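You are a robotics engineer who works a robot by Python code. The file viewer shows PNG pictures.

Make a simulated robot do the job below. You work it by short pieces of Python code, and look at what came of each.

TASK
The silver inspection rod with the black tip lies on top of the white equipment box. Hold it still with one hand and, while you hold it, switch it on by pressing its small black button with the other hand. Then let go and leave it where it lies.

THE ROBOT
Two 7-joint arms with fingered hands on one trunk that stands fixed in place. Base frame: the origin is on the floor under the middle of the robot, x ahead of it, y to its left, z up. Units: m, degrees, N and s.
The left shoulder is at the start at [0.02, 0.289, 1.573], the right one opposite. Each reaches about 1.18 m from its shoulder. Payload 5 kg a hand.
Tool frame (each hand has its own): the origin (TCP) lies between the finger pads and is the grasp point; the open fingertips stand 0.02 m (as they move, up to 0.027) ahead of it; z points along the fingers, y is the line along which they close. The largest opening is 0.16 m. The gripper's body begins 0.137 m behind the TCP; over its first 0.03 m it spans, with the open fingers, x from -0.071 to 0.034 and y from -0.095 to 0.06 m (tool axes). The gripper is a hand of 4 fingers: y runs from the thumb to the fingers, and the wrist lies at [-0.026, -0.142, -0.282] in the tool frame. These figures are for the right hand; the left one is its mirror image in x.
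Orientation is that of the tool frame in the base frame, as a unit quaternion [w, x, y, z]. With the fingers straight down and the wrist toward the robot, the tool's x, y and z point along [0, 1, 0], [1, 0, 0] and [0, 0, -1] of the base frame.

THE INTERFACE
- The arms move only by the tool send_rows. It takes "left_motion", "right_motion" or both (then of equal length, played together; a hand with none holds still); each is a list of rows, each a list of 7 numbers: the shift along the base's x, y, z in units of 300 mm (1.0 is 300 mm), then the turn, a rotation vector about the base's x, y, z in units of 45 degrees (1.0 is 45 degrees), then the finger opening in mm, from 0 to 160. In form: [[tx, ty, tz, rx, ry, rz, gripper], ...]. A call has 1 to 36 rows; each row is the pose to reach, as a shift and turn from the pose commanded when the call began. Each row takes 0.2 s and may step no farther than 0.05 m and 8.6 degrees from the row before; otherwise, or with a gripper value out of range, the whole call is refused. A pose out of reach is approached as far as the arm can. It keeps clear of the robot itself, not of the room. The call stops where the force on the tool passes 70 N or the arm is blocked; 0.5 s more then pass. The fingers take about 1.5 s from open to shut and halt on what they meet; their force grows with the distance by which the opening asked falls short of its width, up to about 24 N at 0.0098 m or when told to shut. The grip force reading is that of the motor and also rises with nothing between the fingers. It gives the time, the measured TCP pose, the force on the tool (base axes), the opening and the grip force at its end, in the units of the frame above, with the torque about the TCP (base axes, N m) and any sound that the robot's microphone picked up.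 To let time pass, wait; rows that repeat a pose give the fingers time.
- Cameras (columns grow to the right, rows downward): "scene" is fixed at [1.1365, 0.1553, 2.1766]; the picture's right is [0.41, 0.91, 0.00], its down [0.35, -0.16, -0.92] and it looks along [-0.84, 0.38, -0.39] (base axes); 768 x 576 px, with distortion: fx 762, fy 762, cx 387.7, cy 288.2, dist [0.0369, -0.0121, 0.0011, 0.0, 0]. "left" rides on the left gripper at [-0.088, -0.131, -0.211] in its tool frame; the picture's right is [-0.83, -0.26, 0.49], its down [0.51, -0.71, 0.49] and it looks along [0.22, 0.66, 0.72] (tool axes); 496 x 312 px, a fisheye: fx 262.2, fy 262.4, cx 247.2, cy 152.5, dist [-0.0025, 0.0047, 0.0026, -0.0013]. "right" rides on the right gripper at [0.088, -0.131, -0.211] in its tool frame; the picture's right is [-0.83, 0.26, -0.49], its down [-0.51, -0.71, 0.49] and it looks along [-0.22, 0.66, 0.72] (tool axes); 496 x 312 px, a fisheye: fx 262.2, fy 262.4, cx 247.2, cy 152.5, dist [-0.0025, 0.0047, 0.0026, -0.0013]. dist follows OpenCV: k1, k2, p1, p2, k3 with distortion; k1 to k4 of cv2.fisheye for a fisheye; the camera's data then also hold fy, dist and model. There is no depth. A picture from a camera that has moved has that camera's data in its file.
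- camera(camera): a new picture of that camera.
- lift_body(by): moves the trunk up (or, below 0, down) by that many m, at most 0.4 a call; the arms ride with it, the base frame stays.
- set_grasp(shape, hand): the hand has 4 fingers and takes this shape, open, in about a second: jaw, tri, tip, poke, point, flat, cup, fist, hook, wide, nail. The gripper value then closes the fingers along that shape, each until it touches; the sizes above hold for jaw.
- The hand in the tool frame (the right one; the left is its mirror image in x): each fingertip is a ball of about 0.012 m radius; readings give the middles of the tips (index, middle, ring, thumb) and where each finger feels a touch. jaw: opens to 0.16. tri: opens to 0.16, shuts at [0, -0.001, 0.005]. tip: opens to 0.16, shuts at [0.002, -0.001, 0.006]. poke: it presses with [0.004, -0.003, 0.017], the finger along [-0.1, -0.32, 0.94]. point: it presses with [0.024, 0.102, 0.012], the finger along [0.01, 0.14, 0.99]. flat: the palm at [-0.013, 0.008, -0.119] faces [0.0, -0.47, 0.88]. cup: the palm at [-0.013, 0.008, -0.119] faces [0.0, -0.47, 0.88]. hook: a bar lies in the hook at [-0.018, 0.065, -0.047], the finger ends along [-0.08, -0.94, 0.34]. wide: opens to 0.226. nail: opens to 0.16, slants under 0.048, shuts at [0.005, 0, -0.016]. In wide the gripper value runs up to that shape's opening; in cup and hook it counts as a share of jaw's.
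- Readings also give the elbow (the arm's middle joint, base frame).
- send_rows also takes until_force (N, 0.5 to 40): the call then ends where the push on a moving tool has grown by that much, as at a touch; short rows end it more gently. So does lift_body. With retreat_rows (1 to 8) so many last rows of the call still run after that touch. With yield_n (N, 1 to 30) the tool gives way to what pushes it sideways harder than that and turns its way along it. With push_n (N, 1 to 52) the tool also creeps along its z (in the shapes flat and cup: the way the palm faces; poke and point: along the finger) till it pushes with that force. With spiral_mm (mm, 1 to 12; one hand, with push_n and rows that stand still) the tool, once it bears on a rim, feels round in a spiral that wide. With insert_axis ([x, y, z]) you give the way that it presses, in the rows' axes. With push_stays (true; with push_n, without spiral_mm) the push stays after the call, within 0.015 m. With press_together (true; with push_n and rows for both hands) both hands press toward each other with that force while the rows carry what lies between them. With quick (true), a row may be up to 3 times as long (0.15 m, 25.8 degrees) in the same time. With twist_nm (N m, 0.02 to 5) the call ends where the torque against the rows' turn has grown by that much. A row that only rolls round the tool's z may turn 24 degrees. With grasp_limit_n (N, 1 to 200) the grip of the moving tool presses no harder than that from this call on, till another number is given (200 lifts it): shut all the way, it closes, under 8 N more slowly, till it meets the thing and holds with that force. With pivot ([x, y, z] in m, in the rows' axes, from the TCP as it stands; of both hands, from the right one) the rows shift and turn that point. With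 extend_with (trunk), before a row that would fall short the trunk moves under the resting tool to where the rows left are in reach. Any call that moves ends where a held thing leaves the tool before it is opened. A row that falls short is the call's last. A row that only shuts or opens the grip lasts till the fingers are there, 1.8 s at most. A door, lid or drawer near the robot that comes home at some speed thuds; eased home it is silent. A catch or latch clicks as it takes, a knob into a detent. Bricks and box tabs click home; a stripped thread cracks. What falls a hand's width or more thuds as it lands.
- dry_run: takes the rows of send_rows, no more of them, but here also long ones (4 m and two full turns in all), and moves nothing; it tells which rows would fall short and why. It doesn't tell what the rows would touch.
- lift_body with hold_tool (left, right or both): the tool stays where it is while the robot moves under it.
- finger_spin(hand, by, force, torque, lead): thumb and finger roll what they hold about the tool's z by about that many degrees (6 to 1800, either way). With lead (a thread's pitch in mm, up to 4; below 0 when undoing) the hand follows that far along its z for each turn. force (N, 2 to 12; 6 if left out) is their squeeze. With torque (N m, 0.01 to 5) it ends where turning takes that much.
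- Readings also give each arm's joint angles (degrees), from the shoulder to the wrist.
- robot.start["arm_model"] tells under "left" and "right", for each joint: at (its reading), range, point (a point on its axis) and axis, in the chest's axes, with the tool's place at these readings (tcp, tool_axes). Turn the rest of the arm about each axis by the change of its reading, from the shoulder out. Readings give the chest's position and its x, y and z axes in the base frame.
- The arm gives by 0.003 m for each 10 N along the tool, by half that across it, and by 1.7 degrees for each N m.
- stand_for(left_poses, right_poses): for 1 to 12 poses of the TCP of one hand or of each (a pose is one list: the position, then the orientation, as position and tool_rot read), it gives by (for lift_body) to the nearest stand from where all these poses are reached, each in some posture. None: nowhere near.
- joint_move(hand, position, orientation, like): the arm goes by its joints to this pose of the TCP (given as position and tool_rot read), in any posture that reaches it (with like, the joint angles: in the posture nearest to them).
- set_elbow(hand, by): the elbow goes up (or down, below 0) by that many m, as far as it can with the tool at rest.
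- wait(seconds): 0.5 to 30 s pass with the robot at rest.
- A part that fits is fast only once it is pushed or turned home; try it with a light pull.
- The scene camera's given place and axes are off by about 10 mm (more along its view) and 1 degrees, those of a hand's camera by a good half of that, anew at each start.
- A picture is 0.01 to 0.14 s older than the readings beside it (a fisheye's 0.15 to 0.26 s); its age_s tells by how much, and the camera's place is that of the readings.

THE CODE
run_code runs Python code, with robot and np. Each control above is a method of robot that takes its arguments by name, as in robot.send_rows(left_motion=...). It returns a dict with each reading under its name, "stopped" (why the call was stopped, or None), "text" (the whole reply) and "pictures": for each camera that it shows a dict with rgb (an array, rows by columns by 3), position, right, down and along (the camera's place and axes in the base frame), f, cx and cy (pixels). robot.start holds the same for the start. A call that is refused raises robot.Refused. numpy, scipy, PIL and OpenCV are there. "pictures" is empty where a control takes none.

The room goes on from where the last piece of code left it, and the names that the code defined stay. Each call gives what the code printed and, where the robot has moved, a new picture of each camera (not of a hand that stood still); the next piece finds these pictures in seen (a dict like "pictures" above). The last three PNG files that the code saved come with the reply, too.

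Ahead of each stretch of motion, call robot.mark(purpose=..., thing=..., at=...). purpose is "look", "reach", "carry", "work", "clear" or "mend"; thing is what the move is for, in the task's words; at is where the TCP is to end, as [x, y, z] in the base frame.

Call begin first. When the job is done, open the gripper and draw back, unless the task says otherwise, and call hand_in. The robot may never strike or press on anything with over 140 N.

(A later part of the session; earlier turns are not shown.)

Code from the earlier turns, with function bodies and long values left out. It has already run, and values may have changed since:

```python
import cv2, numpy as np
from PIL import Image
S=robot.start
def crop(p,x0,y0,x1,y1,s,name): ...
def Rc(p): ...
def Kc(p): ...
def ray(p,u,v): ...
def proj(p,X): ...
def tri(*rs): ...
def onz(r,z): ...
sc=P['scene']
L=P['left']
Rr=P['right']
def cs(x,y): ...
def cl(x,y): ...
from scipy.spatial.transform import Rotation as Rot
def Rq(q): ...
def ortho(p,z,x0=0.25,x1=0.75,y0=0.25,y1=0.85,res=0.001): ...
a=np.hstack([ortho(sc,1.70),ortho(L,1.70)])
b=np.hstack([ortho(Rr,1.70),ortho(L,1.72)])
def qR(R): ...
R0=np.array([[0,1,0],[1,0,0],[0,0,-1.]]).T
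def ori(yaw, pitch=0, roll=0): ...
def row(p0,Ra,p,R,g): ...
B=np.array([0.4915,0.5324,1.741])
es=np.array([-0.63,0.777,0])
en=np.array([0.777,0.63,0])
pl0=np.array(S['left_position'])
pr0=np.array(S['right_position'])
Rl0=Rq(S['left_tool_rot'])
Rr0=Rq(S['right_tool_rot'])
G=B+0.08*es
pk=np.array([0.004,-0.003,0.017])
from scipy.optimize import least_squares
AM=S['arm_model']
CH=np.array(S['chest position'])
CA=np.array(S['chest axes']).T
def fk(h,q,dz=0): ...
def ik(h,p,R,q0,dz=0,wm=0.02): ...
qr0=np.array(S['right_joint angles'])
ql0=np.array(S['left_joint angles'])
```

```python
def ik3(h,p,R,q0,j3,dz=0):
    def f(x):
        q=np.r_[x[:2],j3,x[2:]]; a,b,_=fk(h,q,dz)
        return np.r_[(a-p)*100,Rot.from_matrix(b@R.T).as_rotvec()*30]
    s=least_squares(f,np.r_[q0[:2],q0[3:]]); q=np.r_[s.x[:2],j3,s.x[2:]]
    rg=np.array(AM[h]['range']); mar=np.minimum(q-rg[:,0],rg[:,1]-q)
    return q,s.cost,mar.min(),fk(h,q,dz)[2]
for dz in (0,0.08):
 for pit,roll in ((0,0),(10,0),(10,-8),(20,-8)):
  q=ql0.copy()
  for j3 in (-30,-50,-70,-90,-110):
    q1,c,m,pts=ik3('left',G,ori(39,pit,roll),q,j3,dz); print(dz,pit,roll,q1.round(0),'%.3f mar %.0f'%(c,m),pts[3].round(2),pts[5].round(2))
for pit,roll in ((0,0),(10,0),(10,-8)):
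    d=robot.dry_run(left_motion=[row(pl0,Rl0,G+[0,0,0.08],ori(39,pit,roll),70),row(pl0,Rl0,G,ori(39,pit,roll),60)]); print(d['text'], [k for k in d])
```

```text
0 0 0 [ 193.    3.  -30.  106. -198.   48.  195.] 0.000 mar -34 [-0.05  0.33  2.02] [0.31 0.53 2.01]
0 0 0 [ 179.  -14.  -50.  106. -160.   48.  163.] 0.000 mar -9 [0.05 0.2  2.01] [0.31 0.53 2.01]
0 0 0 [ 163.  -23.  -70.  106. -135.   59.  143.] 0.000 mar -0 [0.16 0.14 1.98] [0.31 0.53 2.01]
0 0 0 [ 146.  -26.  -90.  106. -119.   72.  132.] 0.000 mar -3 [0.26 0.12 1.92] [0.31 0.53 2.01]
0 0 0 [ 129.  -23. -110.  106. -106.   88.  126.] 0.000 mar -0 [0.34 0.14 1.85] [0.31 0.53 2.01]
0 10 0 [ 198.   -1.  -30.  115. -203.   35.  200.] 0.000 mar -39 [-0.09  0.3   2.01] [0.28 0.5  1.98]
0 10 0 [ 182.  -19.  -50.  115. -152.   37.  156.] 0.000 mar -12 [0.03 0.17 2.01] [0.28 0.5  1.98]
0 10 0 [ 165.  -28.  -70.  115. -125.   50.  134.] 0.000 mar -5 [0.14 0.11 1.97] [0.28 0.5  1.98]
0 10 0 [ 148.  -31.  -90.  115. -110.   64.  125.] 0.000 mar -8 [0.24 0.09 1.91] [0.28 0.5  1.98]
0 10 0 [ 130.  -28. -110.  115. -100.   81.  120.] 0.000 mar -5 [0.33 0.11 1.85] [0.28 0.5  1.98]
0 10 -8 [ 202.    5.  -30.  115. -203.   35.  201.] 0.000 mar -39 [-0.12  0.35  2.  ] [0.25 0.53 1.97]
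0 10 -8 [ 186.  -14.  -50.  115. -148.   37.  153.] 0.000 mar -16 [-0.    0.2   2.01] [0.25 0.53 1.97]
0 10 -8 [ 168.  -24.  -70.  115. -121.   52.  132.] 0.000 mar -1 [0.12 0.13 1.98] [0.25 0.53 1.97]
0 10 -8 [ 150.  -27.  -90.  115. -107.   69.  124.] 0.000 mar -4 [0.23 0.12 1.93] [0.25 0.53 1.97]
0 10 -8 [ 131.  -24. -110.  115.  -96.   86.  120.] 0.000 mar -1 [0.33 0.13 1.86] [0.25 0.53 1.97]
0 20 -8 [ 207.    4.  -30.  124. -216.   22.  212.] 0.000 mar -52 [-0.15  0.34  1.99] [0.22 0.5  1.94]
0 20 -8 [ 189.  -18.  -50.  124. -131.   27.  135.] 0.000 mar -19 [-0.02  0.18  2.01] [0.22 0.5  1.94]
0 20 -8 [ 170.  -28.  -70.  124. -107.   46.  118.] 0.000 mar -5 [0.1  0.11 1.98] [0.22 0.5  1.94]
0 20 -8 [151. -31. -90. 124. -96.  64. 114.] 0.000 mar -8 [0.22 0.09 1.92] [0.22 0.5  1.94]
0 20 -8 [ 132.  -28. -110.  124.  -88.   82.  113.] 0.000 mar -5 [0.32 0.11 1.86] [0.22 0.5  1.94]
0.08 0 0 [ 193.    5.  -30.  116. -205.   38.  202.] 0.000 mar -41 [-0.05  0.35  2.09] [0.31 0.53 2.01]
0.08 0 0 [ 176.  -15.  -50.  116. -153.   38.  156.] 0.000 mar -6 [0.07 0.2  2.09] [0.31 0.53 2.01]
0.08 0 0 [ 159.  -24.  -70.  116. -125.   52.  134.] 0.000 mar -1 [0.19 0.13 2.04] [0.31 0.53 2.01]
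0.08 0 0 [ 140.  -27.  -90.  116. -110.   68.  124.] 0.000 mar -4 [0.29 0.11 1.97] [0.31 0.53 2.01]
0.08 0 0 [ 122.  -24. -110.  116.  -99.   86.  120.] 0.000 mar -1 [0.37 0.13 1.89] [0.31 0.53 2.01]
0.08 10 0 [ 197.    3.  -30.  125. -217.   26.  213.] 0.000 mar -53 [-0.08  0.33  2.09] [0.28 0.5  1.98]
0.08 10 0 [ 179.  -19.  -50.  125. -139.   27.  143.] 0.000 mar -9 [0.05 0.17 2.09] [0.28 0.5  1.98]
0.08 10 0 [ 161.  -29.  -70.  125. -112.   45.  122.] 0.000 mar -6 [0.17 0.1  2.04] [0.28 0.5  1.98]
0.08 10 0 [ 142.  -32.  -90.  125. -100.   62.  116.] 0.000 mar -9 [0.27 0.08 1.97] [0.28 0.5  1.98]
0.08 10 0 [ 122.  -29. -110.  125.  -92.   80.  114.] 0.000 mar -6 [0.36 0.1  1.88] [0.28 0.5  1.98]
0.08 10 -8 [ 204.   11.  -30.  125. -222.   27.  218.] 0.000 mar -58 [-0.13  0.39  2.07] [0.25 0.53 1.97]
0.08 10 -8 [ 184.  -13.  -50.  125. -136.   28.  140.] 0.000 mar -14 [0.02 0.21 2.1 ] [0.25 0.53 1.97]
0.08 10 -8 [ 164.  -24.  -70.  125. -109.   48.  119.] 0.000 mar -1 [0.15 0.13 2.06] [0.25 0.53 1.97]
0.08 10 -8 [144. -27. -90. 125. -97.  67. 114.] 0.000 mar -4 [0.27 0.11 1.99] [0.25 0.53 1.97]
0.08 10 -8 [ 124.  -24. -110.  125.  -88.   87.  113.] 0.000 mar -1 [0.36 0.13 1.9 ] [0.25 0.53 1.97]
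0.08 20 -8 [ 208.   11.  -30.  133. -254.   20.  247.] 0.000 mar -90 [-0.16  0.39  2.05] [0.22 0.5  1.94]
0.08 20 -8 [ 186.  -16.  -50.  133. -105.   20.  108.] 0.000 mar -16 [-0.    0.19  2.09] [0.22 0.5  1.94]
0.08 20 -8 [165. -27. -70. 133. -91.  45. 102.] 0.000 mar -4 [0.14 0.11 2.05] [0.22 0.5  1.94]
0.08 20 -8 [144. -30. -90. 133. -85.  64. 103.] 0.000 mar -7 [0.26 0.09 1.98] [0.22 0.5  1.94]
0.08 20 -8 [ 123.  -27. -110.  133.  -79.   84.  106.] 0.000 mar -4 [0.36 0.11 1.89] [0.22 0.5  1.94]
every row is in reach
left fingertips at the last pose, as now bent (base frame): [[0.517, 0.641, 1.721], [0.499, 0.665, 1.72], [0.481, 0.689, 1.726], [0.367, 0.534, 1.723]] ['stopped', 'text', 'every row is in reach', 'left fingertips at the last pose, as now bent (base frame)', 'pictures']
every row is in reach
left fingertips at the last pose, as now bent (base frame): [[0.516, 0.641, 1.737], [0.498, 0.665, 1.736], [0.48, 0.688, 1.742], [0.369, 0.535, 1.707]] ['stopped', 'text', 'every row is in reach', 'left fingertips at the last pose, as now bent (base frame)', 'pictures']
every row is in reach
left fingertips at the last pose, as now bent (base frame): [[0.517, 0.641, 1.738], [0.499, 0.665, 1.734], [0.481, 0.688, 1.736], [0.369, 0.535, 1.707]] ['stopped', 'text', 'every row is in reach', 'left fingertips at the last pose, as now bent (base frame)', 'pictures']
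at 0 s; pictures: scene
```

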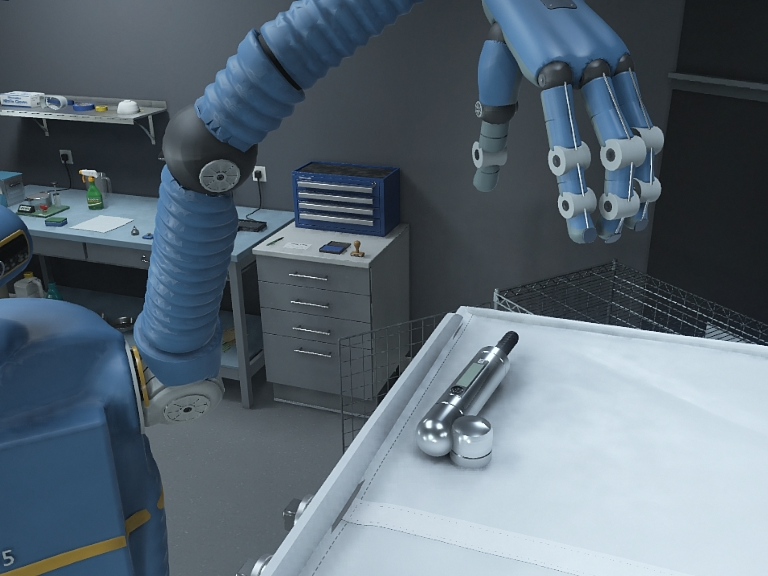

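```python
rng=np.random.default_rng(0)
def scan(h,p,R,dz=0,n=40):
    rg=np.array(AM[h]['range']); out=[]
    for i in range(n):
        q0=rng.uniform(rg[:,0],rg[:,1]); q,e,ea,m,pts=ik(h,p,R,q0,dz)
        if e<0.001 and ea<0.3 and not any(np.abs(q-o[0]).max()<15 for o in out): out.append((q,m,pts[3]))
    for q,m,el in sorted(out,key=lambda o:-o[1]): print(h,q.round(0),'mar %.0f'%m,el.round(2))
scan('left',G,ori(39,5,-8))
RR=ori(65,28,5); scan('right',B-RR@pk,RR)
for yaw,pit,roll in ((60,28,0),(65,28,0),(60,28,10),(55,25,15),(65,35,5),(70,35,0)):
    RL=ori(39,3,-8); RR=ori(yaw,pit,roll); pr=B-RR@pk; w=pr+[0.03,-0.12,0.10]
    d=robot.dry_run(left_motion=[row(pl0,Rl0,G+[0,0,0.08],RL,70),row(pl0,Rl0,G,RL,60),row(pl0,Rl0,G,RL,40),row(pl0,Rl0,G,RL,40)],
        right_motion=[row(pr0,Rr0,w,RR,0),row(pr0,Rr0,w,RR,0),row(pr0,Rr0,pr+[0,0,0.04],RR,0),row(pr0,Rr0,pr,RR,0)])
    print(yaw,pit,roll,d['text'].split('\n')[0])
```

```text
left [ 119.  -17. -123.  111.  -92.  102.  122.] mar 6 [0.39 0.19 1.81]
left [   4.  102. -131.  111.  -93. -109.   61.] mar 6 [0.03 0.72 1.7 ]
left [ 163.  -23.  -74.  111. -123.   59.  135.] mar 0 [0.15 0.14 1.98]
left [ 158.   80.   80.  111.   83.  115. -120.] mar 0 [0.07 0.72 1.67]
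left [ 158.   80.   80.  111.  -97. -115.   60.] mar 0 [0.07 0.72 1.68]
left [163. -23. -74. 111.  57. -59. -45.] mar 0 [0.15 0.14 1.98]
right [132. -18.  89.  59. -64. -35.  22.] mar 5 [ 0.33 -0.12  1.85]
right [ 128.  -18.   95.   59.  106.   39. -155.] mar 5 [ 0.35 -0.12  1.83]
60 28 0 every row is in reach
65 28 0 right hand would fall short: row 3, 4 (row 3: the arm would meet the other arm; short by 0.129 m and 0.0 degrees; another posture of the arm reaches the last pose; with extend_with the robot looks for a place from which the rows are in reach)
60 28 10 right hand would fall short: row 3, 4 (row 3: the arm would meet the other arm; short by 0.094 m and 0.0 degrees; another posture of the arm reaches the last pose; with extend_with the robot looks for a place from which the rows are in reach)
55 25 15 right hand would fall short: row 3, 4 (row 3: the arm would meet the other arm; short by 0.054 m and 0.0 degrees; another posture of the arm reaches the last pose; with extend_with the robot looks for a place from which the rows are in reach)
65 35 5 right hand would fall short: row 3, 4 (row 3: the arm would meet the other arm; short by 0.129 m and 0.0 degrees; another posture of the arm reaches the last pose; with extend_with the robot looks for a place from which the rows are in reach)
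70 35 0 right hand would fall short: row 3, 4 (row 3: the arm would meet the other arm; short by 0.133 m and 0.0 degrees; another posture of the arm reaches the last pose; with extend_with the robot looks for a place from which the rows are in reach)
at 0 s; pictures: scene
```

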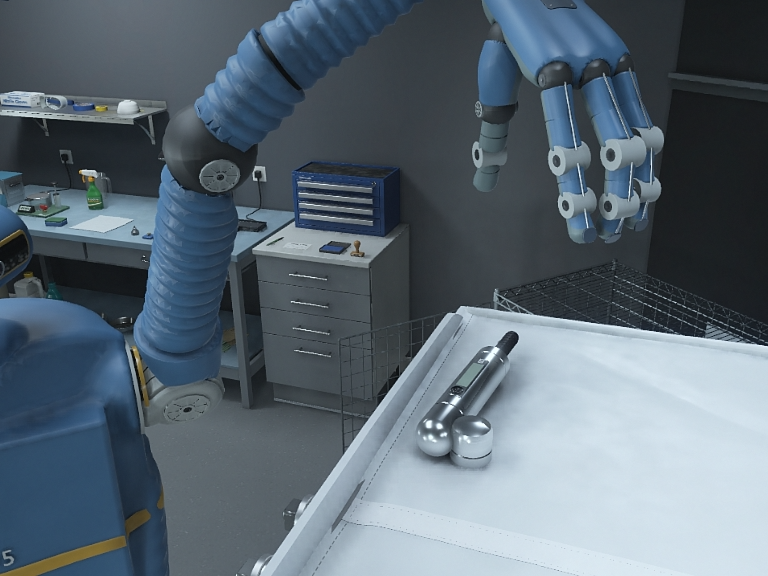

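```python
robot.mark(purpose='reach',thing='small black button of the inspection rod',at=[0.49,0.535,1.755])
r=robot.set_grasp(shape='poke',hand='right'); print(r['text'])
```

```text
time: 1.6
left_position: [0.5093, 0.6053, 1.9502]
left_tool_rot: [0.0, 0.707, 0.707, -0.001]
left_force: [0.7, 0.0, -0.2]
left_wrist_torque: [-0.01, -0.02, 0.0]
left_finger_gap: 0.1595
left_grip_force: 0.0
left_shape: jaw
left_fingertips: [[-0.011, 0.0911, 0.0053], [0.0187, 0.0916, 0.0062], [0.0479, 0.0922, 0.0007], [0.0004, -0.0933, 0.0022]]
left_joint angles: [154.3, 1.7, -87.4, 47.2, -112.7, 105.5, 128.6]
left_elbow: [0.2134, 0.3381, 1.9733]
right_position: [0.5026, 0.0634, 1.9293]
right_tool_rot: [0.001, 0.706, 0.708, -0.003]
right_force: [-0.5, -0.2, 1.0]
right_wrist_torque: [-0.02, -0.02, 0.02]
right_finger_gap: 0.0002
right_grip_force: 0.0
right_shape: poke
right_fingertips: [[0.0052, 0.0056, 0.0066], [-0.0154, -0.006, -0.0709], [-0.0453, -0.0107, -0.0816], [0.0208, -0.0022, -0.0566]]
right_joint angles: [153.0, 3.5, 89.7, 57.2, 111.5, 104.7, -123.7]
right_elbow: [0.2253, -0.2804, 1.9729]
trunk travel left (down, up): [-0.575, 0.115]
chest position: [0.0093, 0.0041, 1.5738]
chest axes: [[1.0, 0.0, -0.0053], [0.0, 1.0, -0.0033], [0.0053, 0.0033, 1.0]]
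at 2 s; pictures: scene, right
```

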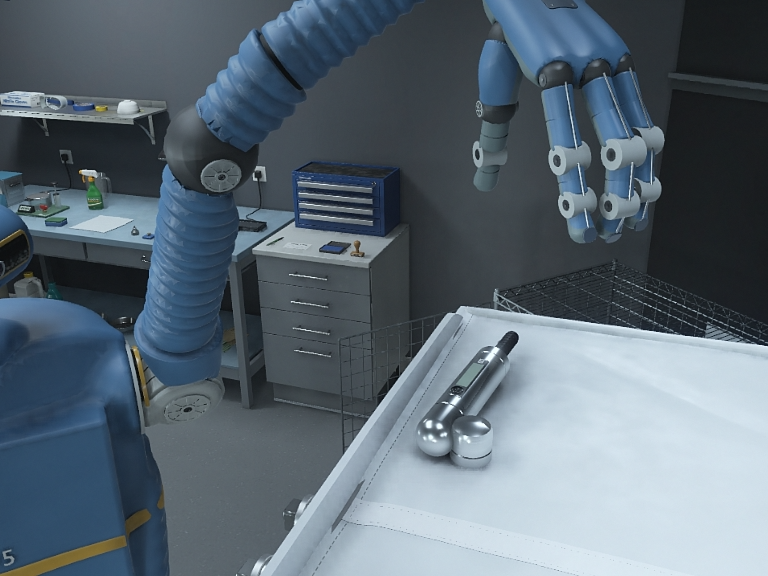

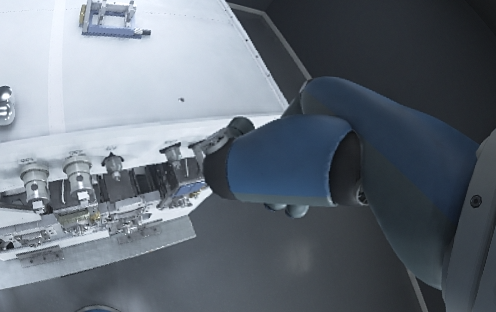

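```python
from scipy.spatial.transform import Slerp
pl0=np.array(r['left_position']); pr0=np.array(r['right_position']); Rl0=Rq(r['left_tool_rot']); Rr0=Rq(r['right_tool_rot'])
tipc=np.array([0.0052,0.0056,0.0066])
def seg(p0,Ra,pa,RA,ga,pb,RB,gb,n,ease=False,ctrl=None):
    sl=Slerp([0,1],Rot.from_matrix([RA,RB])); out=[]
    for i in range(1,n+1):
        t=i/n
        if ease: t=0.5*t+0.5*(3*t*t-2*t**3)
        p=pa+(pb-pa)*t if ctrl is None else (1-t)**2*pa+2*t*(1-t)*ctrl+t*t*pb
        out.append(row(p0,Ra,p,sl(t).as_matrix(),ga+(gb-ga)*t))
    return out
G=B+0.082*es; G[2]=1.728
def test(lp,lr,yaw,pit,roll):
    RL=ori(39,lp,lr); RR=ori(yaw,pit,roll); pr=B+[0,0,0.012]-RR@tipc; w=pr+[0.01,-0.10,0.09]; hl=G+[0,0,0.08]
    Lm=seg(pl0,Rl0,pl0,Rl0,160,hl,RL,70,14,True)+seg(pl0,Rl0,hl,RL,70,G,RL,65,5)+seg(pl0,Rl0,G,RL,30,G,RL,30,9)
    Rm=seg(pr0,Rr0,pr0,Rr0,0,w,RR,0,14,True)+seg(pr0,Rr0,w,RR,0,w,RR,0,5)+seg(pr0,Rr0,w,RR,0,pr+[0,0,0.03],RR,0,6)+seg(pr0,Rr0,pr+[0,0,0.03],RR,0,pr-[0,0,0.008],RR,0,3)
    d=robot.dry_run(left_motion=Lm,right_motion=Rm); print(lp,lr,'|',yaw,pit,roll,[l for l in d['text'].split('\n') if 'fingertips' not in l])
for lp,lr in ((0,-5),(-6,-6),(-6,-12)):
    for a in ((55,32,5),(62,32,0),(68,32,0)): test(lp,lr,*a)
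print('dot',tri(ray(Rr,180.3,101.3),ray(L,391.7,55.6)))
crop(Rr,0,40,200,180,5,'a.png'); crop(L,300,30,480,260,4,'b.png'); crop(sc,220,420,480,576,4,'c.png')
```

```text
0 -5 | 55 32 5 ['right hand would fall short: row 12, 14, 21, 22, 23, 24, 25, 26, 27, 28 (row 12: the arm would meet the other arm; short by 0.014 m and 2.0 degrees; another posture of the arm reaches the last pose; with extend_with the robot looks for a place from which the rows are in reach)']
0 -5 | 62 32 0 ['right hand would fall short: row 12, 14, 21, 22, 23, 24, 25, 26, 27, 28 (row 12: the arm would meet the other arm; short by 0.014 m and 3.0 degrees; another posture of the arm reaches the last pose; with extend_with the robot looks for a place from which the rows are in reach)']
0 -5 | 68 32 0 ['right hand would fall short: row 21, 22, 23, 24, 25, 26, 27, 28 (row 21: the arm would meet the other arm; short by 0.006 m and 0.0 degrees; another posture of the arm reaches the last pose; with extend_with the robot looks for a place from which the rows are in reach)']
-6 -6 | 55 32 5 ['right hand would fall short: row 14, 20, 21, 22, 23, 24, 25, 26, 27, 28 (row 14: the arm would meet the other arm; short by 0.013 m and 2.0 degrees; another posture of the arm reaches the last pose; with extend_with the robot looks for a place from which the rows are in reach)']
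-6 -6 | 62 32 0 ['right hand would fall short: row 14, 20, 21, 22, 23, 24, 25, 26, 27, 28 (row 14: the arm would meet the other arm; short by 0.01 m and 2.0 degrees; another posture of the arm reaches the last pose; with extend_with the robot looks for a place from which the rows are in reach)']
-6 -6 | 68 32 0 ['right hand would fall short: row 12, 14, 21, 22, 23, 24, 25, 26, 27, 28 (row 12: the arm would meet the other arm; short by 0.016 m and 3.0 degrees; another posture of the arm reaches the last pose; with extend_with the robot looks for a place from which the rows are in reach)']
-6 -12 | 55 32 5 ['right hand would fall short: row 12, 14, 21, 22, 23, 24, 25, 26, 27, 28 (row 12: the arm would meet the other arm; short by 0.017 m and 3.0 degrees; another posture of the arm reaches the last pose; with extend_with the robot looks for a place from which the rows are in reach)']
-6 -12 | 62 32 0 ['right hand would fall short: row 12, 14, 21, 22, 23, 24, 25, 26, 27, 28 (row 12: the arm would meet the other arm; short by 0.019 m and 3.0 degrees; another posture of the arm reaches the last pose; with extend_with the robot looks for a place from which the rows are in reach)']
-6 -12 | 68 32 0 ['right hand would fall short: row 13, 22, 23, 24, 25, 26, 27, 28 (row 13: the arm would meet the other arm; short by 0.017 m and 3.0 degrees; another posture of the arm reaches the last pose; with extend_with the robot looks for a place from which the rows are in reach)']
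dot (array([0.81687066, 0.2136973 , 1.69406669]), [np.float64(0.008296629031866294), np.float64(0.008296629031866664)])
at 2 s; pictures: scene, a.png, b.png, c.png
```

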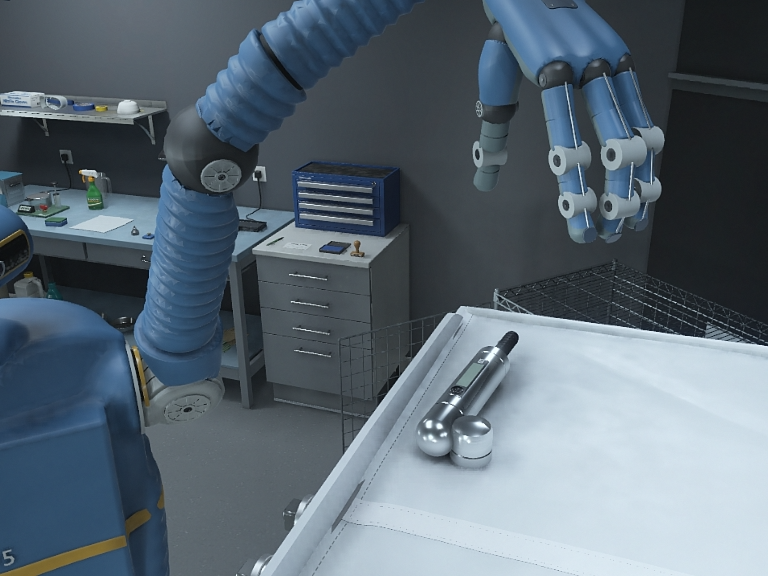

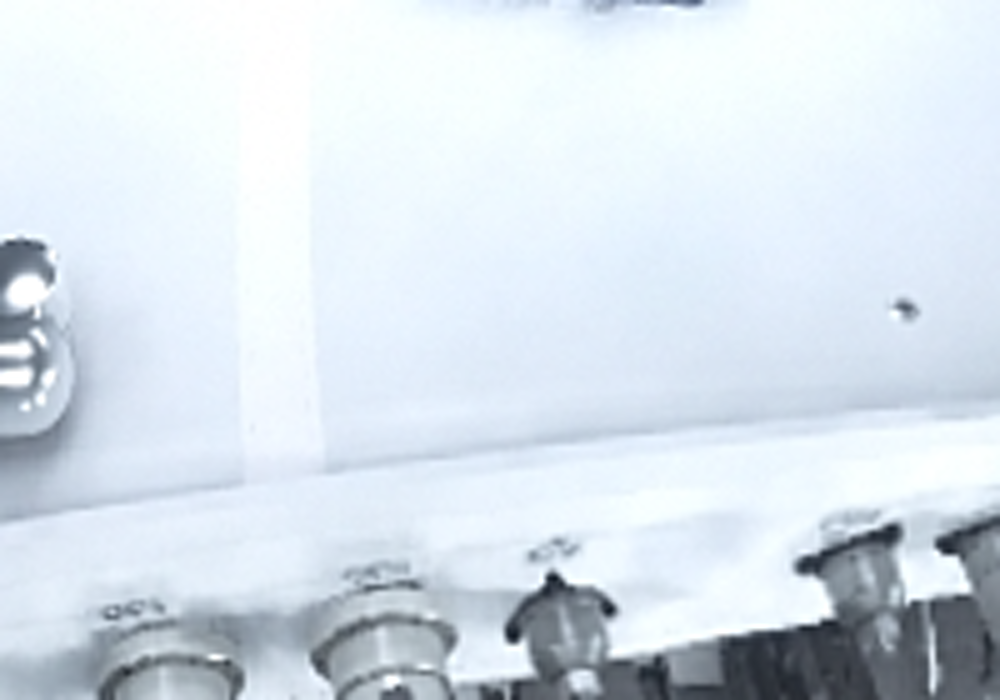

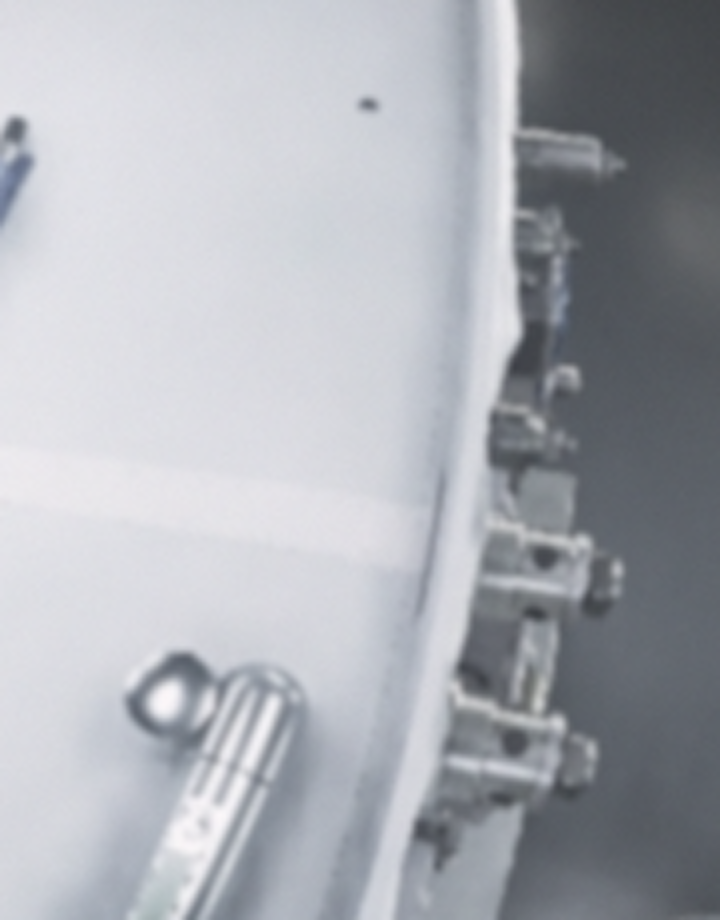

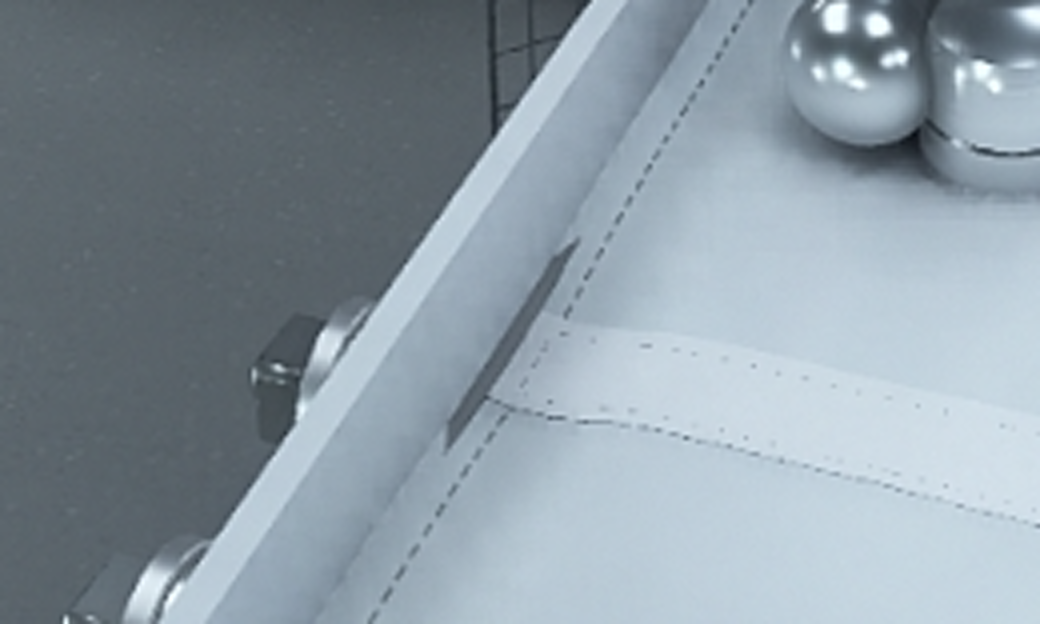

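```python
def plane(p,a,b):
    o,d1=ray(p,*a); _,d2=ray(p,*b); n=np.cross(d1,d2); return n/np.linalg.norm(n),o
def hit(rr,pl):
    o,d=rr; n,q=pl; return o+d*((q-o)@n)/(d@n)
c4=lambda x,y:(220+(x+.5)/4-.5,420+(y+.5)/4-.5); l4=lambda x,y:(300+(x+.5)/4-.5,30+(y+.5)/4-.5)
pin=plane(sc,c4(215,620),cs(385,22)); pout=plane(sc,c4(160,620),cs(345,20))
for nm,pl,uv in (('rim in',pin,(362,915)),('rim in',pin,(420,650)),('rim out',pout,(392,915))):
    X=hit(ray(L,*l4(*uv)),pl); print(nm,X.round(3),'s,n',((X-B)@es).round(3),((X-B)@en).round(3))
for uv in (c4(320,615),cs(0,730),cs(430,80)):
    X=onz(ray(sc,*uv),1.698); print('foot',X.round(3),((X-B)@es).round(3),((X-B)@en).round(3))
print('band corners',tri(ray(sc,*c4(545,312)),ray(L,*l4(425,572))),tri(ray(sc,*c4(487,397)),ray(L,*l4(436,510))))
def sd(a,b,c,d):
    t=np.linspace(0,1,25)[:,None]; A=a+(b-a)*t; C=c+(d-c)*t
    return np.linalg.norm(A[:,None]-C[None],axis=2).min()
def caps(h,q,dz=0):
    p,R,pts=fk(h,q,dz); m=1 if h=='right' else -1; w=lambda v:p+R@(np.array(v)*[m,1,1])
    return {'up':(pts[1],pts[3],0.06),'fore':(pts[3],pts[5],0.06),'hand':(pts[5],w([-0.02,0,-0.13]),0.055),'cam':(w([0.088,-0.131,-0.211]),w([0.0,-0.1,-0.23]),0.035)}
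def clear(ql,qr,dz=0):
    a=caps('left',ql,dz); b=caps('right',qr,dz)
    return sorted([(round(sd(*a[i][:2],*b[j][:2])-a[i][2]-b[j][2],3),i,j) for i in a for j in b])[:2]
for lp,lr in ((0,-5),(-6,-6),(-8,-10)):
  for j3 in (-60,-70,-80,-100):
    ql,c,m,pts=ik3('left',G,ori(39,lp,lr),ql0,j3); print(lp,lr,ql.round(0),'mar %.0f'%m,pts[3].round(2))
    for a in ((62,32,0),(68,36,5)):
        RR=ori(*a); qr,e,ea,m,pts=ik('right',B+[0,0,0.012]-RR@tipc,RR,qr0); print('     ',a,qr.round(0),'%.3f'%e,clear(ql,qr))
```

```text
rim in [0.43  0.489 1.714] s,n 0.005 -0.075
rim in [0.514 0.413 1.723] s,n -0.107 -0.058
rim out [0.424 0.478 1.71 ] s,n -0.0 -0.087
foot [0.641 0.296 1.698] -0.278 -0.032
foot [0.477 0.456 1.698] -0.05 -0.06
foot [0.264 0.668 1.698] 0.249 -0.092
band corners (array([0.55595903, 0.38200315, 1.68792449]), [np.float64(0.0007409184643372836), np.float64(0.0007409184643371848)]) (array([0.57962634, 0.35798153, 1.68774604]), [np.float64(0.00019009966784094758), np.float64(0.00019009966784092974)])
0 -5 [ 173.  -17.  -60.  106. -144.   54.  151.] mar -3 [0.09 0.19 2.01]
      (62, 32, 0) [ 133.  -16.   90.   67.   92.   34. -136.] 0.000 [(np.float64(0.022), 'cam', 'hand'), (np.float64(0.056), 'cam', 'cam')]
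      (68, 36, 5) [ 127.  -13.   91.   69.  101.   25. -149.] 0.000 [(np.float64(0.051), 'cam', 'hand'), (np.float64(0.083), 'hand', 'hand')]
0 -5 [ 165.  -21.  -70.  106. -133.   60.  143.] mar 2 [0.15 0.16 1.99]
      (62, 32, 0) [ 133.  -16.   90.   67.   92.   34. -136.] 0.000 [(np.float64(0.022), 'cam', 'hand'), (np.float64(0.056), 'cam', 'cam')]
      (68, 36, 5) [ 127.  -13.   91.   69.  101.   25. -149.] 0.000 [(np.float64(0.051), 'cam', 'hand'), (np.float64(0.083), 'hand', 'hand')]
0 -5 [ 156.  -23.  -80.  106. -124.   67.  137.] mar 0 [0.2  0.15 1.96]
      (62, 32, 0) [ 133.  -16.   90.   67.   92.   34. -136.] 0.000 [(np.float64(0.022), 'cam', 'hand'), (np.float64(0.039), 'fore', 'cam')]
      (68, 36, 5) [ 127.  -13.   91.   69.  101.   25. -149.] 0.000 [(np.float64(0.051), 'cam', 'hand'), (np.float64(0.066), 'fore', 'cam')]
0 -5 [ 139.  -23. -100.  106. -110.   82.  129.] mar 0 [0.3  0.15 1.9 ]
      (62, 32, 0) [ 133.  -16.   90.   67.   92.   34. -136.] 0.000 [(np.float64(-0.047), 'fore', 'fore'), (np.float64(-0.047), 'up', 'fore')]
      (68, 36, 5) [ 127.  -13.   91.   69.  101.   25. -149.] 0.000 [(np.float64(0.001), 'fore', 'fore'), (np.float64(0.001), 'up', 'fore')]
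-6 -6 [ 171.  -14.  -60.  101. -147.   60.  155.] mar -1 [0.11 0.21 2.01]
      (62, 32, 0) [ 133.  -16.   90.   67.   92.   34. -136.] 0.000 [(np.float64(0.03), 'cam', 'hand'), (np.float64(0.071), 'hand', 'hand')]
      (68, 36, 5) [ 127.  -13.   91.   69.  101.   25. -149.] 0.000 [(np.float64(0.055), 'cam', 'hand'), (np.float64(0.089), 'hand', 'hand')]
-6 -6 [ 163.  -17.  -70.  101. -137.   66.  147.] mar 6 [0.16 0.19 1.99]
      (62, 32, 0) [ 133.  -16.   90.   67.   92.   34. -136.] 0.000 [(np.float64(0.03), 'cam', 'hand'), (np.float64(0.061), 'fore', 'cam')]
      (68, 36, 5) [ 127.  -13.   91.   69.  101.   25. -149.] 0.000 [(np.float64(0.055), 'cam', 'hand'), (np.float64(0.089), 'hand', 'hand')]
-6 -6 [ 155.  -19.  -80.  101. -128.   73.  141.] mar 4 [0.21 0.17 1.96]
      (62, 32, 0) [ 133.  -16.   90.   67.   92.   34. -136.] 0.000 [(np.float64(0.03), 'cam', 'hand'), (np.float64(0.038), 'fore', 'fore')]
      (68, 36, 5) [ 127.  -13.   91.   69.  101.   25. -149.] 0.000 [(np.float64(0.055), 'cam', 'hand'), (np.float64(0.063), 'fore', 'cam')]
-6 -6 [ 138.  -19. -100.  101. -113.   87.  132.] mar 4 [0.31 0.17 1.9 ]
      (62, 32, 0) [ 133.  -16.   90.   67.   92.   34. -136.] 0.000 [(np.float64(-0.053), 'fore', 'fore'), (np.float64(-0.053), 'up', 'fore')]
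      (68, 36, 5) [ 127.  -13.   91.   69.  101.   25. -149.] 0.000 [(np.float64(-0.004), 'fore', 'fore'), (np.float64(-0.004), 'up', 'fore')]
-8 -10 [ 172.  -11.  -60.   99. -147.   63.  157.] mar -2 [0.1  0.23 2.01]
      (62, 32, 0) [ 133.  -16.   90.   67.   92.   34. -136.] 0.000 [(np.float64(0.046), 'cam', 'hand'), (np.float64(0.083), 'hand', 'hand')]
      (68, 36, 5) [ 127.  -13.   91.   69.  101.   25. -149.] 0.000 [(np.float64(0.067), 'cam', 'hand'), (np.float64(0.099), 'hand', 'hand')]
-8 -10 [ 163.  -15.  -70.   99. -136.   69.  149.] mar 7 [0.16 0.21 1.99]
      (62, 32, 0) [ 133.  -16.   90.   67.   92.   34. -136.] 0.000 [(np.float64(0.046), 'cam', 'hand'), (np.float64(0.067), 'fore', 'cam')]
      (68, 36, 5) [ 127.  -13.   91.   69.  101.   25. -149.] 0.000 [(np.float64(0.067), 'cam', 'hand'), (np.float64(0.099), 'hand', 'hand')]
-8 -10 [ 155.  -17.  -80.   99. -127.   75.  142.] mar 6 [0.21 0.19 1.97]
      (62, 32, 0) [ 133.  -16.   90.   67.   92.   34. -136.] 0.000 [(np.float64(0.042), 'fore', 'cam'), (np.float64(0.045), 'fore', 'fore')]
      (68, 36, 5) [ 127.  -13.   91.   69.  101.   25. -149.] 0.000 [(np.float64(0.067), 'cam', 'hand'), (np.float64(0.068), 'fore', 'cam')]
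-8 -10 [ 138.  -17. -100.   99. -113.   90.  134.] mar 6 [0.31 0.19 1.91]
      (62, 32, 0) [ 133.  -16.   90.   67.   92.   34. -136.] 0.000 [(np.float64(-0.052), 'fore', 'fore'), (np.float64(-0.052), 'up', 'fore')]
      (68, 36, 5) [ 127.  -13.   91.   69.  101.   25. -149.] 0.000 [(np.float64(-0.002), 'fore', 'fore'), (np.float64(-0.002), 'up', 'fore')]
at 2 s; pictures: none, as the robot has not moved
```

```python
RL=ori(39,-7,-8); G=B+0.082*es; G[2]=1.726; hl=G+[0,0,0.095]
qh,c,m,pts=ik3('left',hl,RL,ql0,-70); print(qh.round(1),c,m,pts[3].round(2))
assert m>2
robot.mark(purpose='reach',thing='silver inspection rod',at=G.round(3).tolist())
r=robot.joint_move(hand='left',position=hl.tolist(),orientation=qR(RL),like=qh.tolist()); print(r['text'])
```

```text
[ 165.6  -13.   -70.    85.7 -142.2   76.9  155.8] 3.075967192752144e-23 4.352745507692674 [0.14 0.22 2.  ]
time: 4.9
left_position: [0.4398, 0.5959, 1.8203]
left_tool_rot: [0.036, 0.424, 0.901, -0.086]
left_force: [0.3, 0.2, 0.0]
left_wrist_torque: [-0.04, 0.02, 0.01]
left_finger_gap: 0.1596
left_grip_force: 0.1
left_shape: jaw
left_fingertips: [[-0.011, 0.0911, 0.0053], [0.0187, 0.0916, 0.0062], [0.0479, 0.0922, 0.0007], [0.0004, -0.0933, 0.0022]]
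left_joint angles: [156.5, -16.0, -84.4, 86.3, -130.4, 84.9, 147.8]
left_elbow: [0.2003, 0.1983, 1.9708]
right_position: [0.5044, 0.0615, 1.9296]
right_tool_rot: [0.0, 0.707, 0.707, -0.001]
right_force: [0.0, 0.0, -0.1]
right_wrist_torque: [0.04, -0.04, 0.0]
right_finger_gap: 0.0002
right_grip_force: 0.0
right_shape: poke
right_fingertips: [[0.0046, 0.0008, 0.0049], [-0.0166, -0.0055, -0.0734], [-0.0447, -0.0117, -0.0866], [0.011, -0.0053, -0.0635]]
right_joint angles: [152.9, 3.4, 89.6, 57.2, 111.4, 104.6, -123.6]
right_elbow: [0.2231, -0.2796, 1.9745]
trunk travel left (down, up): [-0.575, 0.115]
chest position: [0.0089, 0.003, 1.5731]
chest axes: [[1.0, 0.0, -0.005], [0.0, 1.0, -0.0023], [0.005, 0.0023, 1.0]]
at 5 s; pictures: scene, left
```

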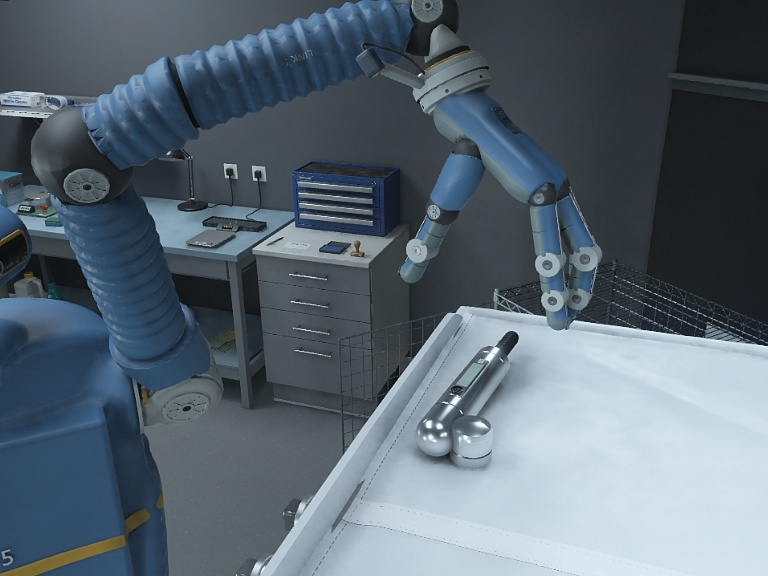

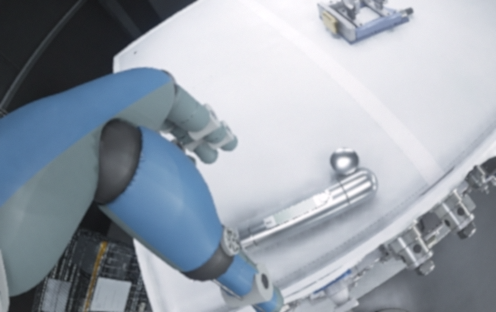

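```python
r1=r; sc1=seen['scene']; L1=seen['left']
print({k:v for k,v in L1.items() if k!='rgb'})
crop(L1,230,130,400,270,6,'a.png'); crop(sc1,380,220,620,350,5,'b.png'); crop(L1,180,110,260,180,10,'c.png')
pl0=np.array(r['left_position']); pr0=np.array(r['right_position']); Rl0=Rq(r['left_tool_rot']); Rr0=Rq(r['right_tool_rot'])
tl=pl0+np.array(r['left_fingertips'])@Rl0.T; print(proj(sc1,tl),proj(L1,tl))
def test(yaw,pit,roll):
    RR=ori(yaw,pit,roll); pr=B+[0,0,0.012]-RR@tipc; w=pr+[0.01,-0.07,0.07]
    Lm=seg(pl0,Rl0,pl0,Rl0,160,G,RL,65,14,True)+seg(pl0,Rl0,G,RL,30,G,RL,30,9)
    Rm=seg(pr0,Rr0,pr0,Rr0,0,w,RR,0,14,True)+seg(pr0,Rr0,w,RR,0,pr+[0,0,0.03],RR,0,6)+seg(pr0,Rr0,pr+[0,0,0.03],RR,0,pr-[0,0,0.008],RR,0,3)
    d=robot.dry_run(left_motion=Lm,right_motion=Rm); print(yaw,pit,roll,[l for l in d['text'].split('\n') if 'fingertips' not in l])
for a in ((55,32,5),(62,32,0),(62,36,8),(68,32,0),(68,36,5),(72,38,5),(72,42,0),(68,42,10)): test(*a)
```

```text
{'position': array([0.3955, 0.4848, 2.0582]), 'right': array([ 0.3314, -0.8841, -0.3294]), 'down': array([-0.8712, -0.1527, -0.4666]), 'along': array([ 0.3622,  0.4417, -0.8208]), 'f': 262.2, 'cx': 247.2, 'cy': 152.5, 'fy': 262.4, 'dist': array([-0.0025,  0.0047,  0.0026, -0.0013]), 'model': 'fisheye', 'age_s': 0.195}
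[[558.16678985 328.85848518]
 [564.41495765 322.82264571]
 [571.6423035  312.26848525]
 [413.64291715 277.42044546]] [[233.50130811 142.71227835]
 [214.43338824 154.92122614]
 [193.81125153 163.90578641]
 [270.04326177 296.20888538]]
55 32 5 ['right hand would fall short: row 11, 13, 14, 15, 16, 17, 18, 19, 20, 21, 22, 23 (row 11: the arm would meet the other arm; short by 0.006 m and 1.0 degrees; another posture of the arm reaches the last pose; with extend_with the robot looks for a place from which the rows are in reach)']
62 32 0 ['right hand would fall short: row 13, 14, 15, 16, 17, 18, 19, 20, 21, 22, 23 (row 13: the arm would meet the other arm; short by 0.017 m and 3.0 degrees; another posture of the arm reaches the last pose; with extend_with the robot looks for a place from which the rows are in reach)']
62 36 8 ['every row is in reach']
68 32 0 ['right hand would fall short: row 14, 15, 16, 17, 18, 19, 20, 21, 22, 23 (row 14: the arm would meet the other arm; short by 0.014 m and 3.0 degrees; another posture of the arm reaches the last pose; with extend_with the robot looks for a place from which the rows are in reach)']
68 36 5 ['every row is in reach']
72 38 5 ['every row is in reach']
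72 42 0 ['right hand would fall short: row 10, 12, 13, 14, 15, 16, 17, 18, 19, 20, 21, 22, 23 (row 10: the arm would meet the other arm; short by 0.006 m and 1.0 degrees; another posture of the arm reaches the last pose; with extend_with the robot looks for a place from which the rows are in reach)']
68 42 10 ['every row is in reach']
at 5 s; pictures: scene, a.png, b.png, c.png
```

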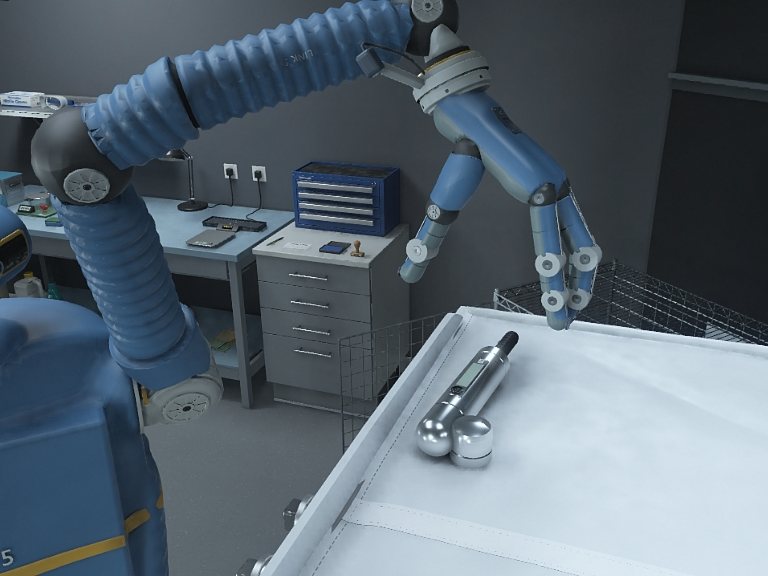

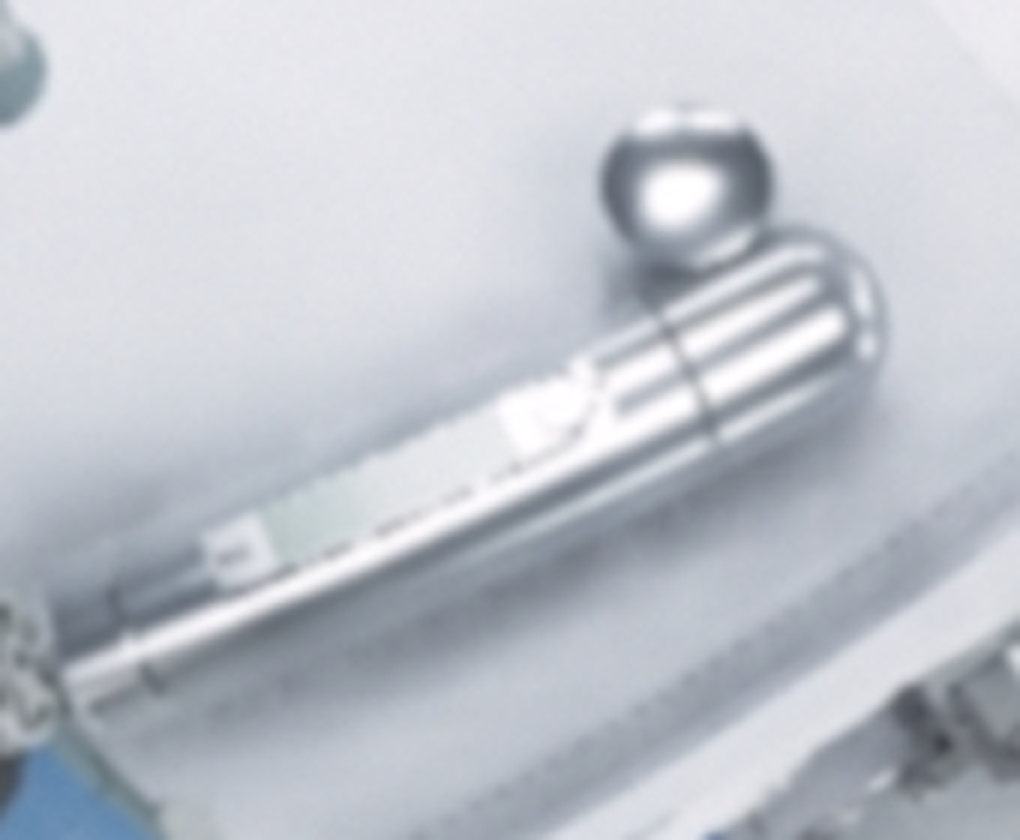

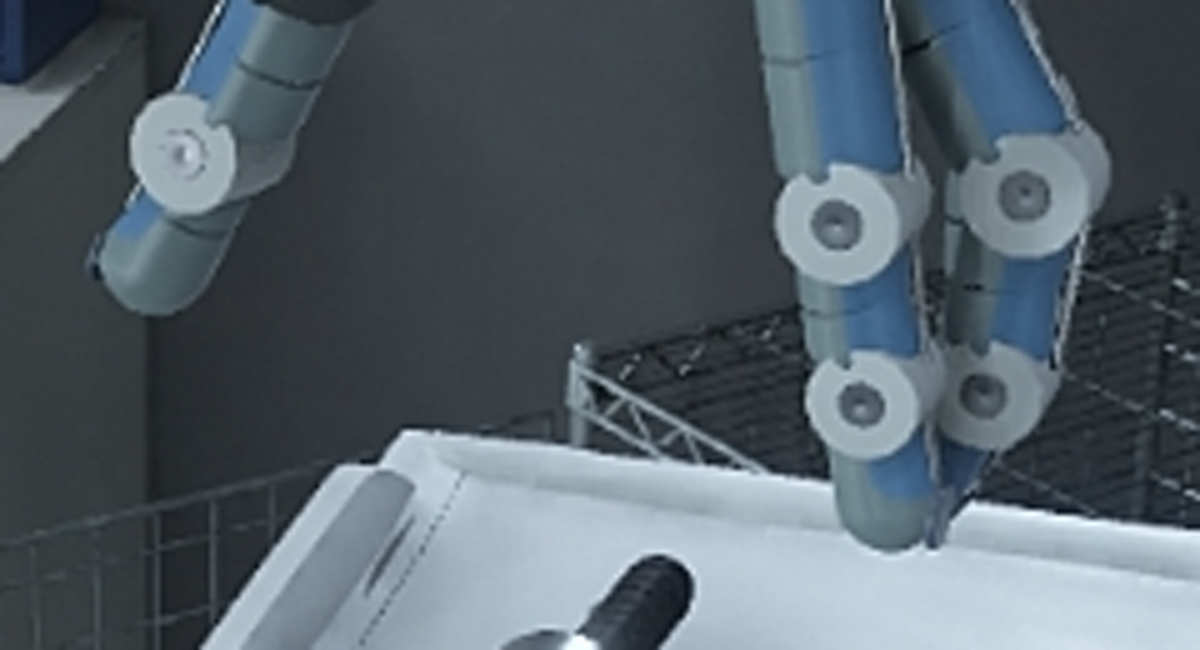

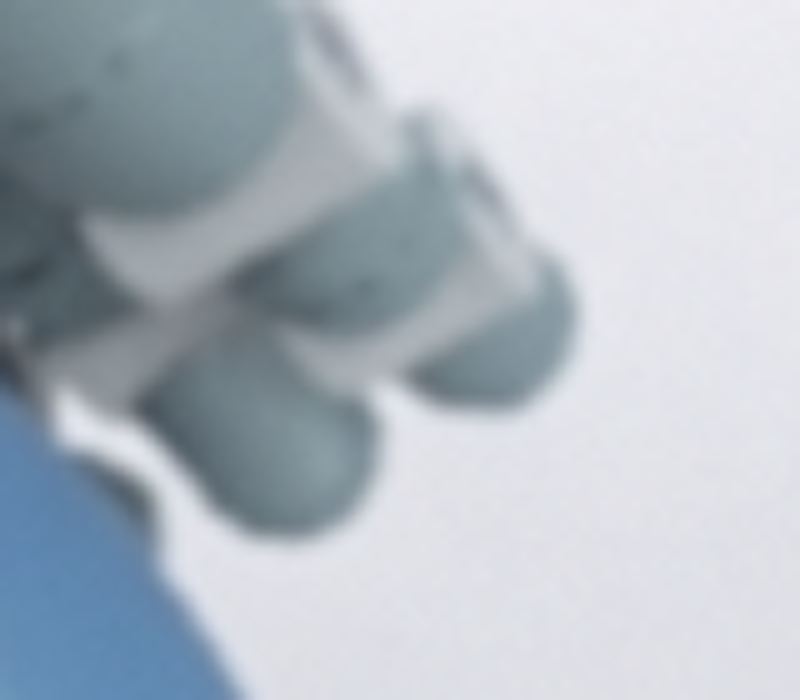

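```python
def mk(x0,y0,s): return lambda x,y:(x0+(x+.5)/s-.5,y0+(y+.5)/s-.5)
l1=mk(230,130,6); s0=mk(440,100,4); s1=mk(380,220,5); lc=mk(180,110,10)
def adj(p,x):
    R=Rc(p); R2=R@Rot.from_rotvec(x[3:6]).as_matrix(); q=dict(p); q['position']=np.array(p['position'])+R@x[:3]
    q['right'],q['down'],q['along']=R2.T; return q
CAMS={'s':(sc,0),'L0':(L,1),'L1':(L1,1),'R0':(Rr,2)}
OBS={'button':[('s',cs(400,480),.5),('L0',cl(412,402),.8),('L1',l1(562,408),1.)],
 'label':[('s',cs(548,304),.5),('L0',cl(283,650),.7),('L1',l1(236,551),.7)],
 'dispfar':[('s',cs(528,322),.5),('L0',cl(305,622),.8),('L1',l1(272,538),.7)],
 'dispnear':[('s',cs(430,455),.5),('L0',cl(382,445),1.),('L1',l1(505,430),1.)],
 'ball':[('s',cs(272,765),.7),('L0',cl(510,226),1.),('L1',l1(803,312),1.),('R0',mk(0,40,5)(0,362),1.5)],
 'dot':[('L0',l4(368,104),.5),('R0',mk(0,40,5)(903,309),.5)],
 'band1':[('s',c4(545,312),1),('L0',l4(425,572),1.5)],'band2':[('s',c4(487,397),1),('L0',l4(436,510),1.5)]}
def tipw(r,h,i): R=Rq(r[h+'_tool_rot']); return np.array(r[h+'_position'])+R@r[h+'_fingertips'][i],R[:,2]
KN=[('s',s0(564,519),tipw(S,'left',0),1.2),('s',s0(183,318),tipw(S,'left',3),1.2),('s',s1(888,497),tipw(r1,'left',0),1.2),('s',s1(155,260),tipw(r1,'left',3),1.2),
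    ('L1',lc(483,315),tipw(r1,'left',0),1.),('L1',lc(287,447),tipw(r1,'left',1),1.)]
def BA():
    names=list(OBS); X0=[tri(*[ray(CAMS[c][0],*uv) for c,uv,_ in OBS[n]])[0] for n in names]
    def f(x):
        C={k:adj(p,x[6*i:6*i+6]) for k,(p,i) in CAMS.items()}; o=[]
        for j,n in enumerate(names):
            for c,uv,s in OBS[n]: o+=list((proj(C[c],x[19+3*j:22+3*j])[0]-uv)/s)
        for c,uv,(X,z),s in KN: o+=list((proj(C[c],X+z*x[18])[0]-uv)/s)
        sg=np.array([.006,.006,.01,.01,.01,.01]+[.0035]*3+[.006]*3+[.0035]*3+[.006]*3+[.002])
        return np.r_[o,x[:19]/sg]
    s=least_squares(f,np.r_[np.zeros(19),np.ravel(X0)],x_scale=0.01); x=s.x
    sdv=np.sqrt(np.diag(np.linalg.inv(s.jac.T@s.jac)))
    print('cost',s.cost,x[:19].round(4)); print(s.fun[:-19].round(1))
    PT={n:x[19+3*j:22+3*j] for j,n in enumerate(names)}
    for j,n in enumerate(names): print(n,PT[n].round(4),sdv[19+3*j:22+3*j].round(4))
    return x,PT
xb,PT=BA()
d=PT['label']-PT['button']; print(np.degrees(np.arctan2(-d[0],d[1]))); d=PT['label']-PT['ball']; print(np.degrees(np.arctan2(-d[0],d[1])))
sA=adj(sc,xb[:6])
for nm,c in {'tip':(735,160),'bodyend':(655,275),'seam':(640,320)}.items():
    X=onz(ray(sA,*cs(*c)),PT['ball'][2]); print(nm,X.round(4),((X-PT['button'])@es).round(4),((X-PT['button'])@en).round(4))
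print('ball s,n',(PT['ball']-PT['button'])@es,(PT['ball']-PT['button'])@en,'dia',(372-160)/6/762*np.linalg.norm(PT['ball']-sA['position']))
```

```text
cost 18.796470079977468 [-0.0004  0.0014  0.005  -0.0038  0.0037  0.0079  0.0031  0.0001  0.0076
  0.0008  0.0032  0.0056  0.0059 -0.0011  0.0042  0.0041  0.0141 -0.0008
 -0.0029]
[ 0.1 -0.   0.6 -0.5 -0.5  0.2 -0.5  0.2 -0.  -0.2 -0.7 -0.3 -0.4  0.1
 -0.7 -0.  -0.1 -0.   0.5 -0.1  1.5 -0.6 -0.4  0.3  0.6 -0.3 -0.1 -0.7
  0.1  0.9  1.3  0.9  0.3  0.5  0.3 -0.5 -0.2 -0.  -0.7  0.1 -0.1 -0.
 -0.3  0.1 -0.7 -0.  -0.3 -0.8  0.2  1.7  0.8 -0.7  0.5  0.4  0.7 -0.1]
button [0.4945 0.5313 1.7372] [0.0011 0.001  0.0022]
label [0.4494 0.5899 1.7383] [0.001  0.001  0.0022]
dispfar [0.454  0.5826 1.7383] [0.001  0.001  0.0022]
dispnear [0.4876 0.5419 1.7362] [0.0011 0.0011 0.0022]
ball [0.5338 0.4845 1.7125] [0.0012 0.0012 0.0023]
dot [0.8335 0.204  1.6805] [0.0062 0.0033 0.0065]
band1 [0.5571 0.3831 1.6848] [0.0025 0.0018 0.0032]
band2 [0.5801 0.3588 1.6846] [0.0026 0.0019 0.0032]
37.57259201504831
38.66684383832147
tip [0.3688 0.6885 1.7125] 0.2013 0.0014
bodyend [0.4075 0.6431 1.7125] 0.1416 0.0028
seam [0.4231 0.6295 1.7125] 0.1213 0.0064
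ball s,n -0.061080275255384175 0.0010188682221456285 dia 0.038196138878015165
at 5 s; pictures: none, as the robot has not moved
```

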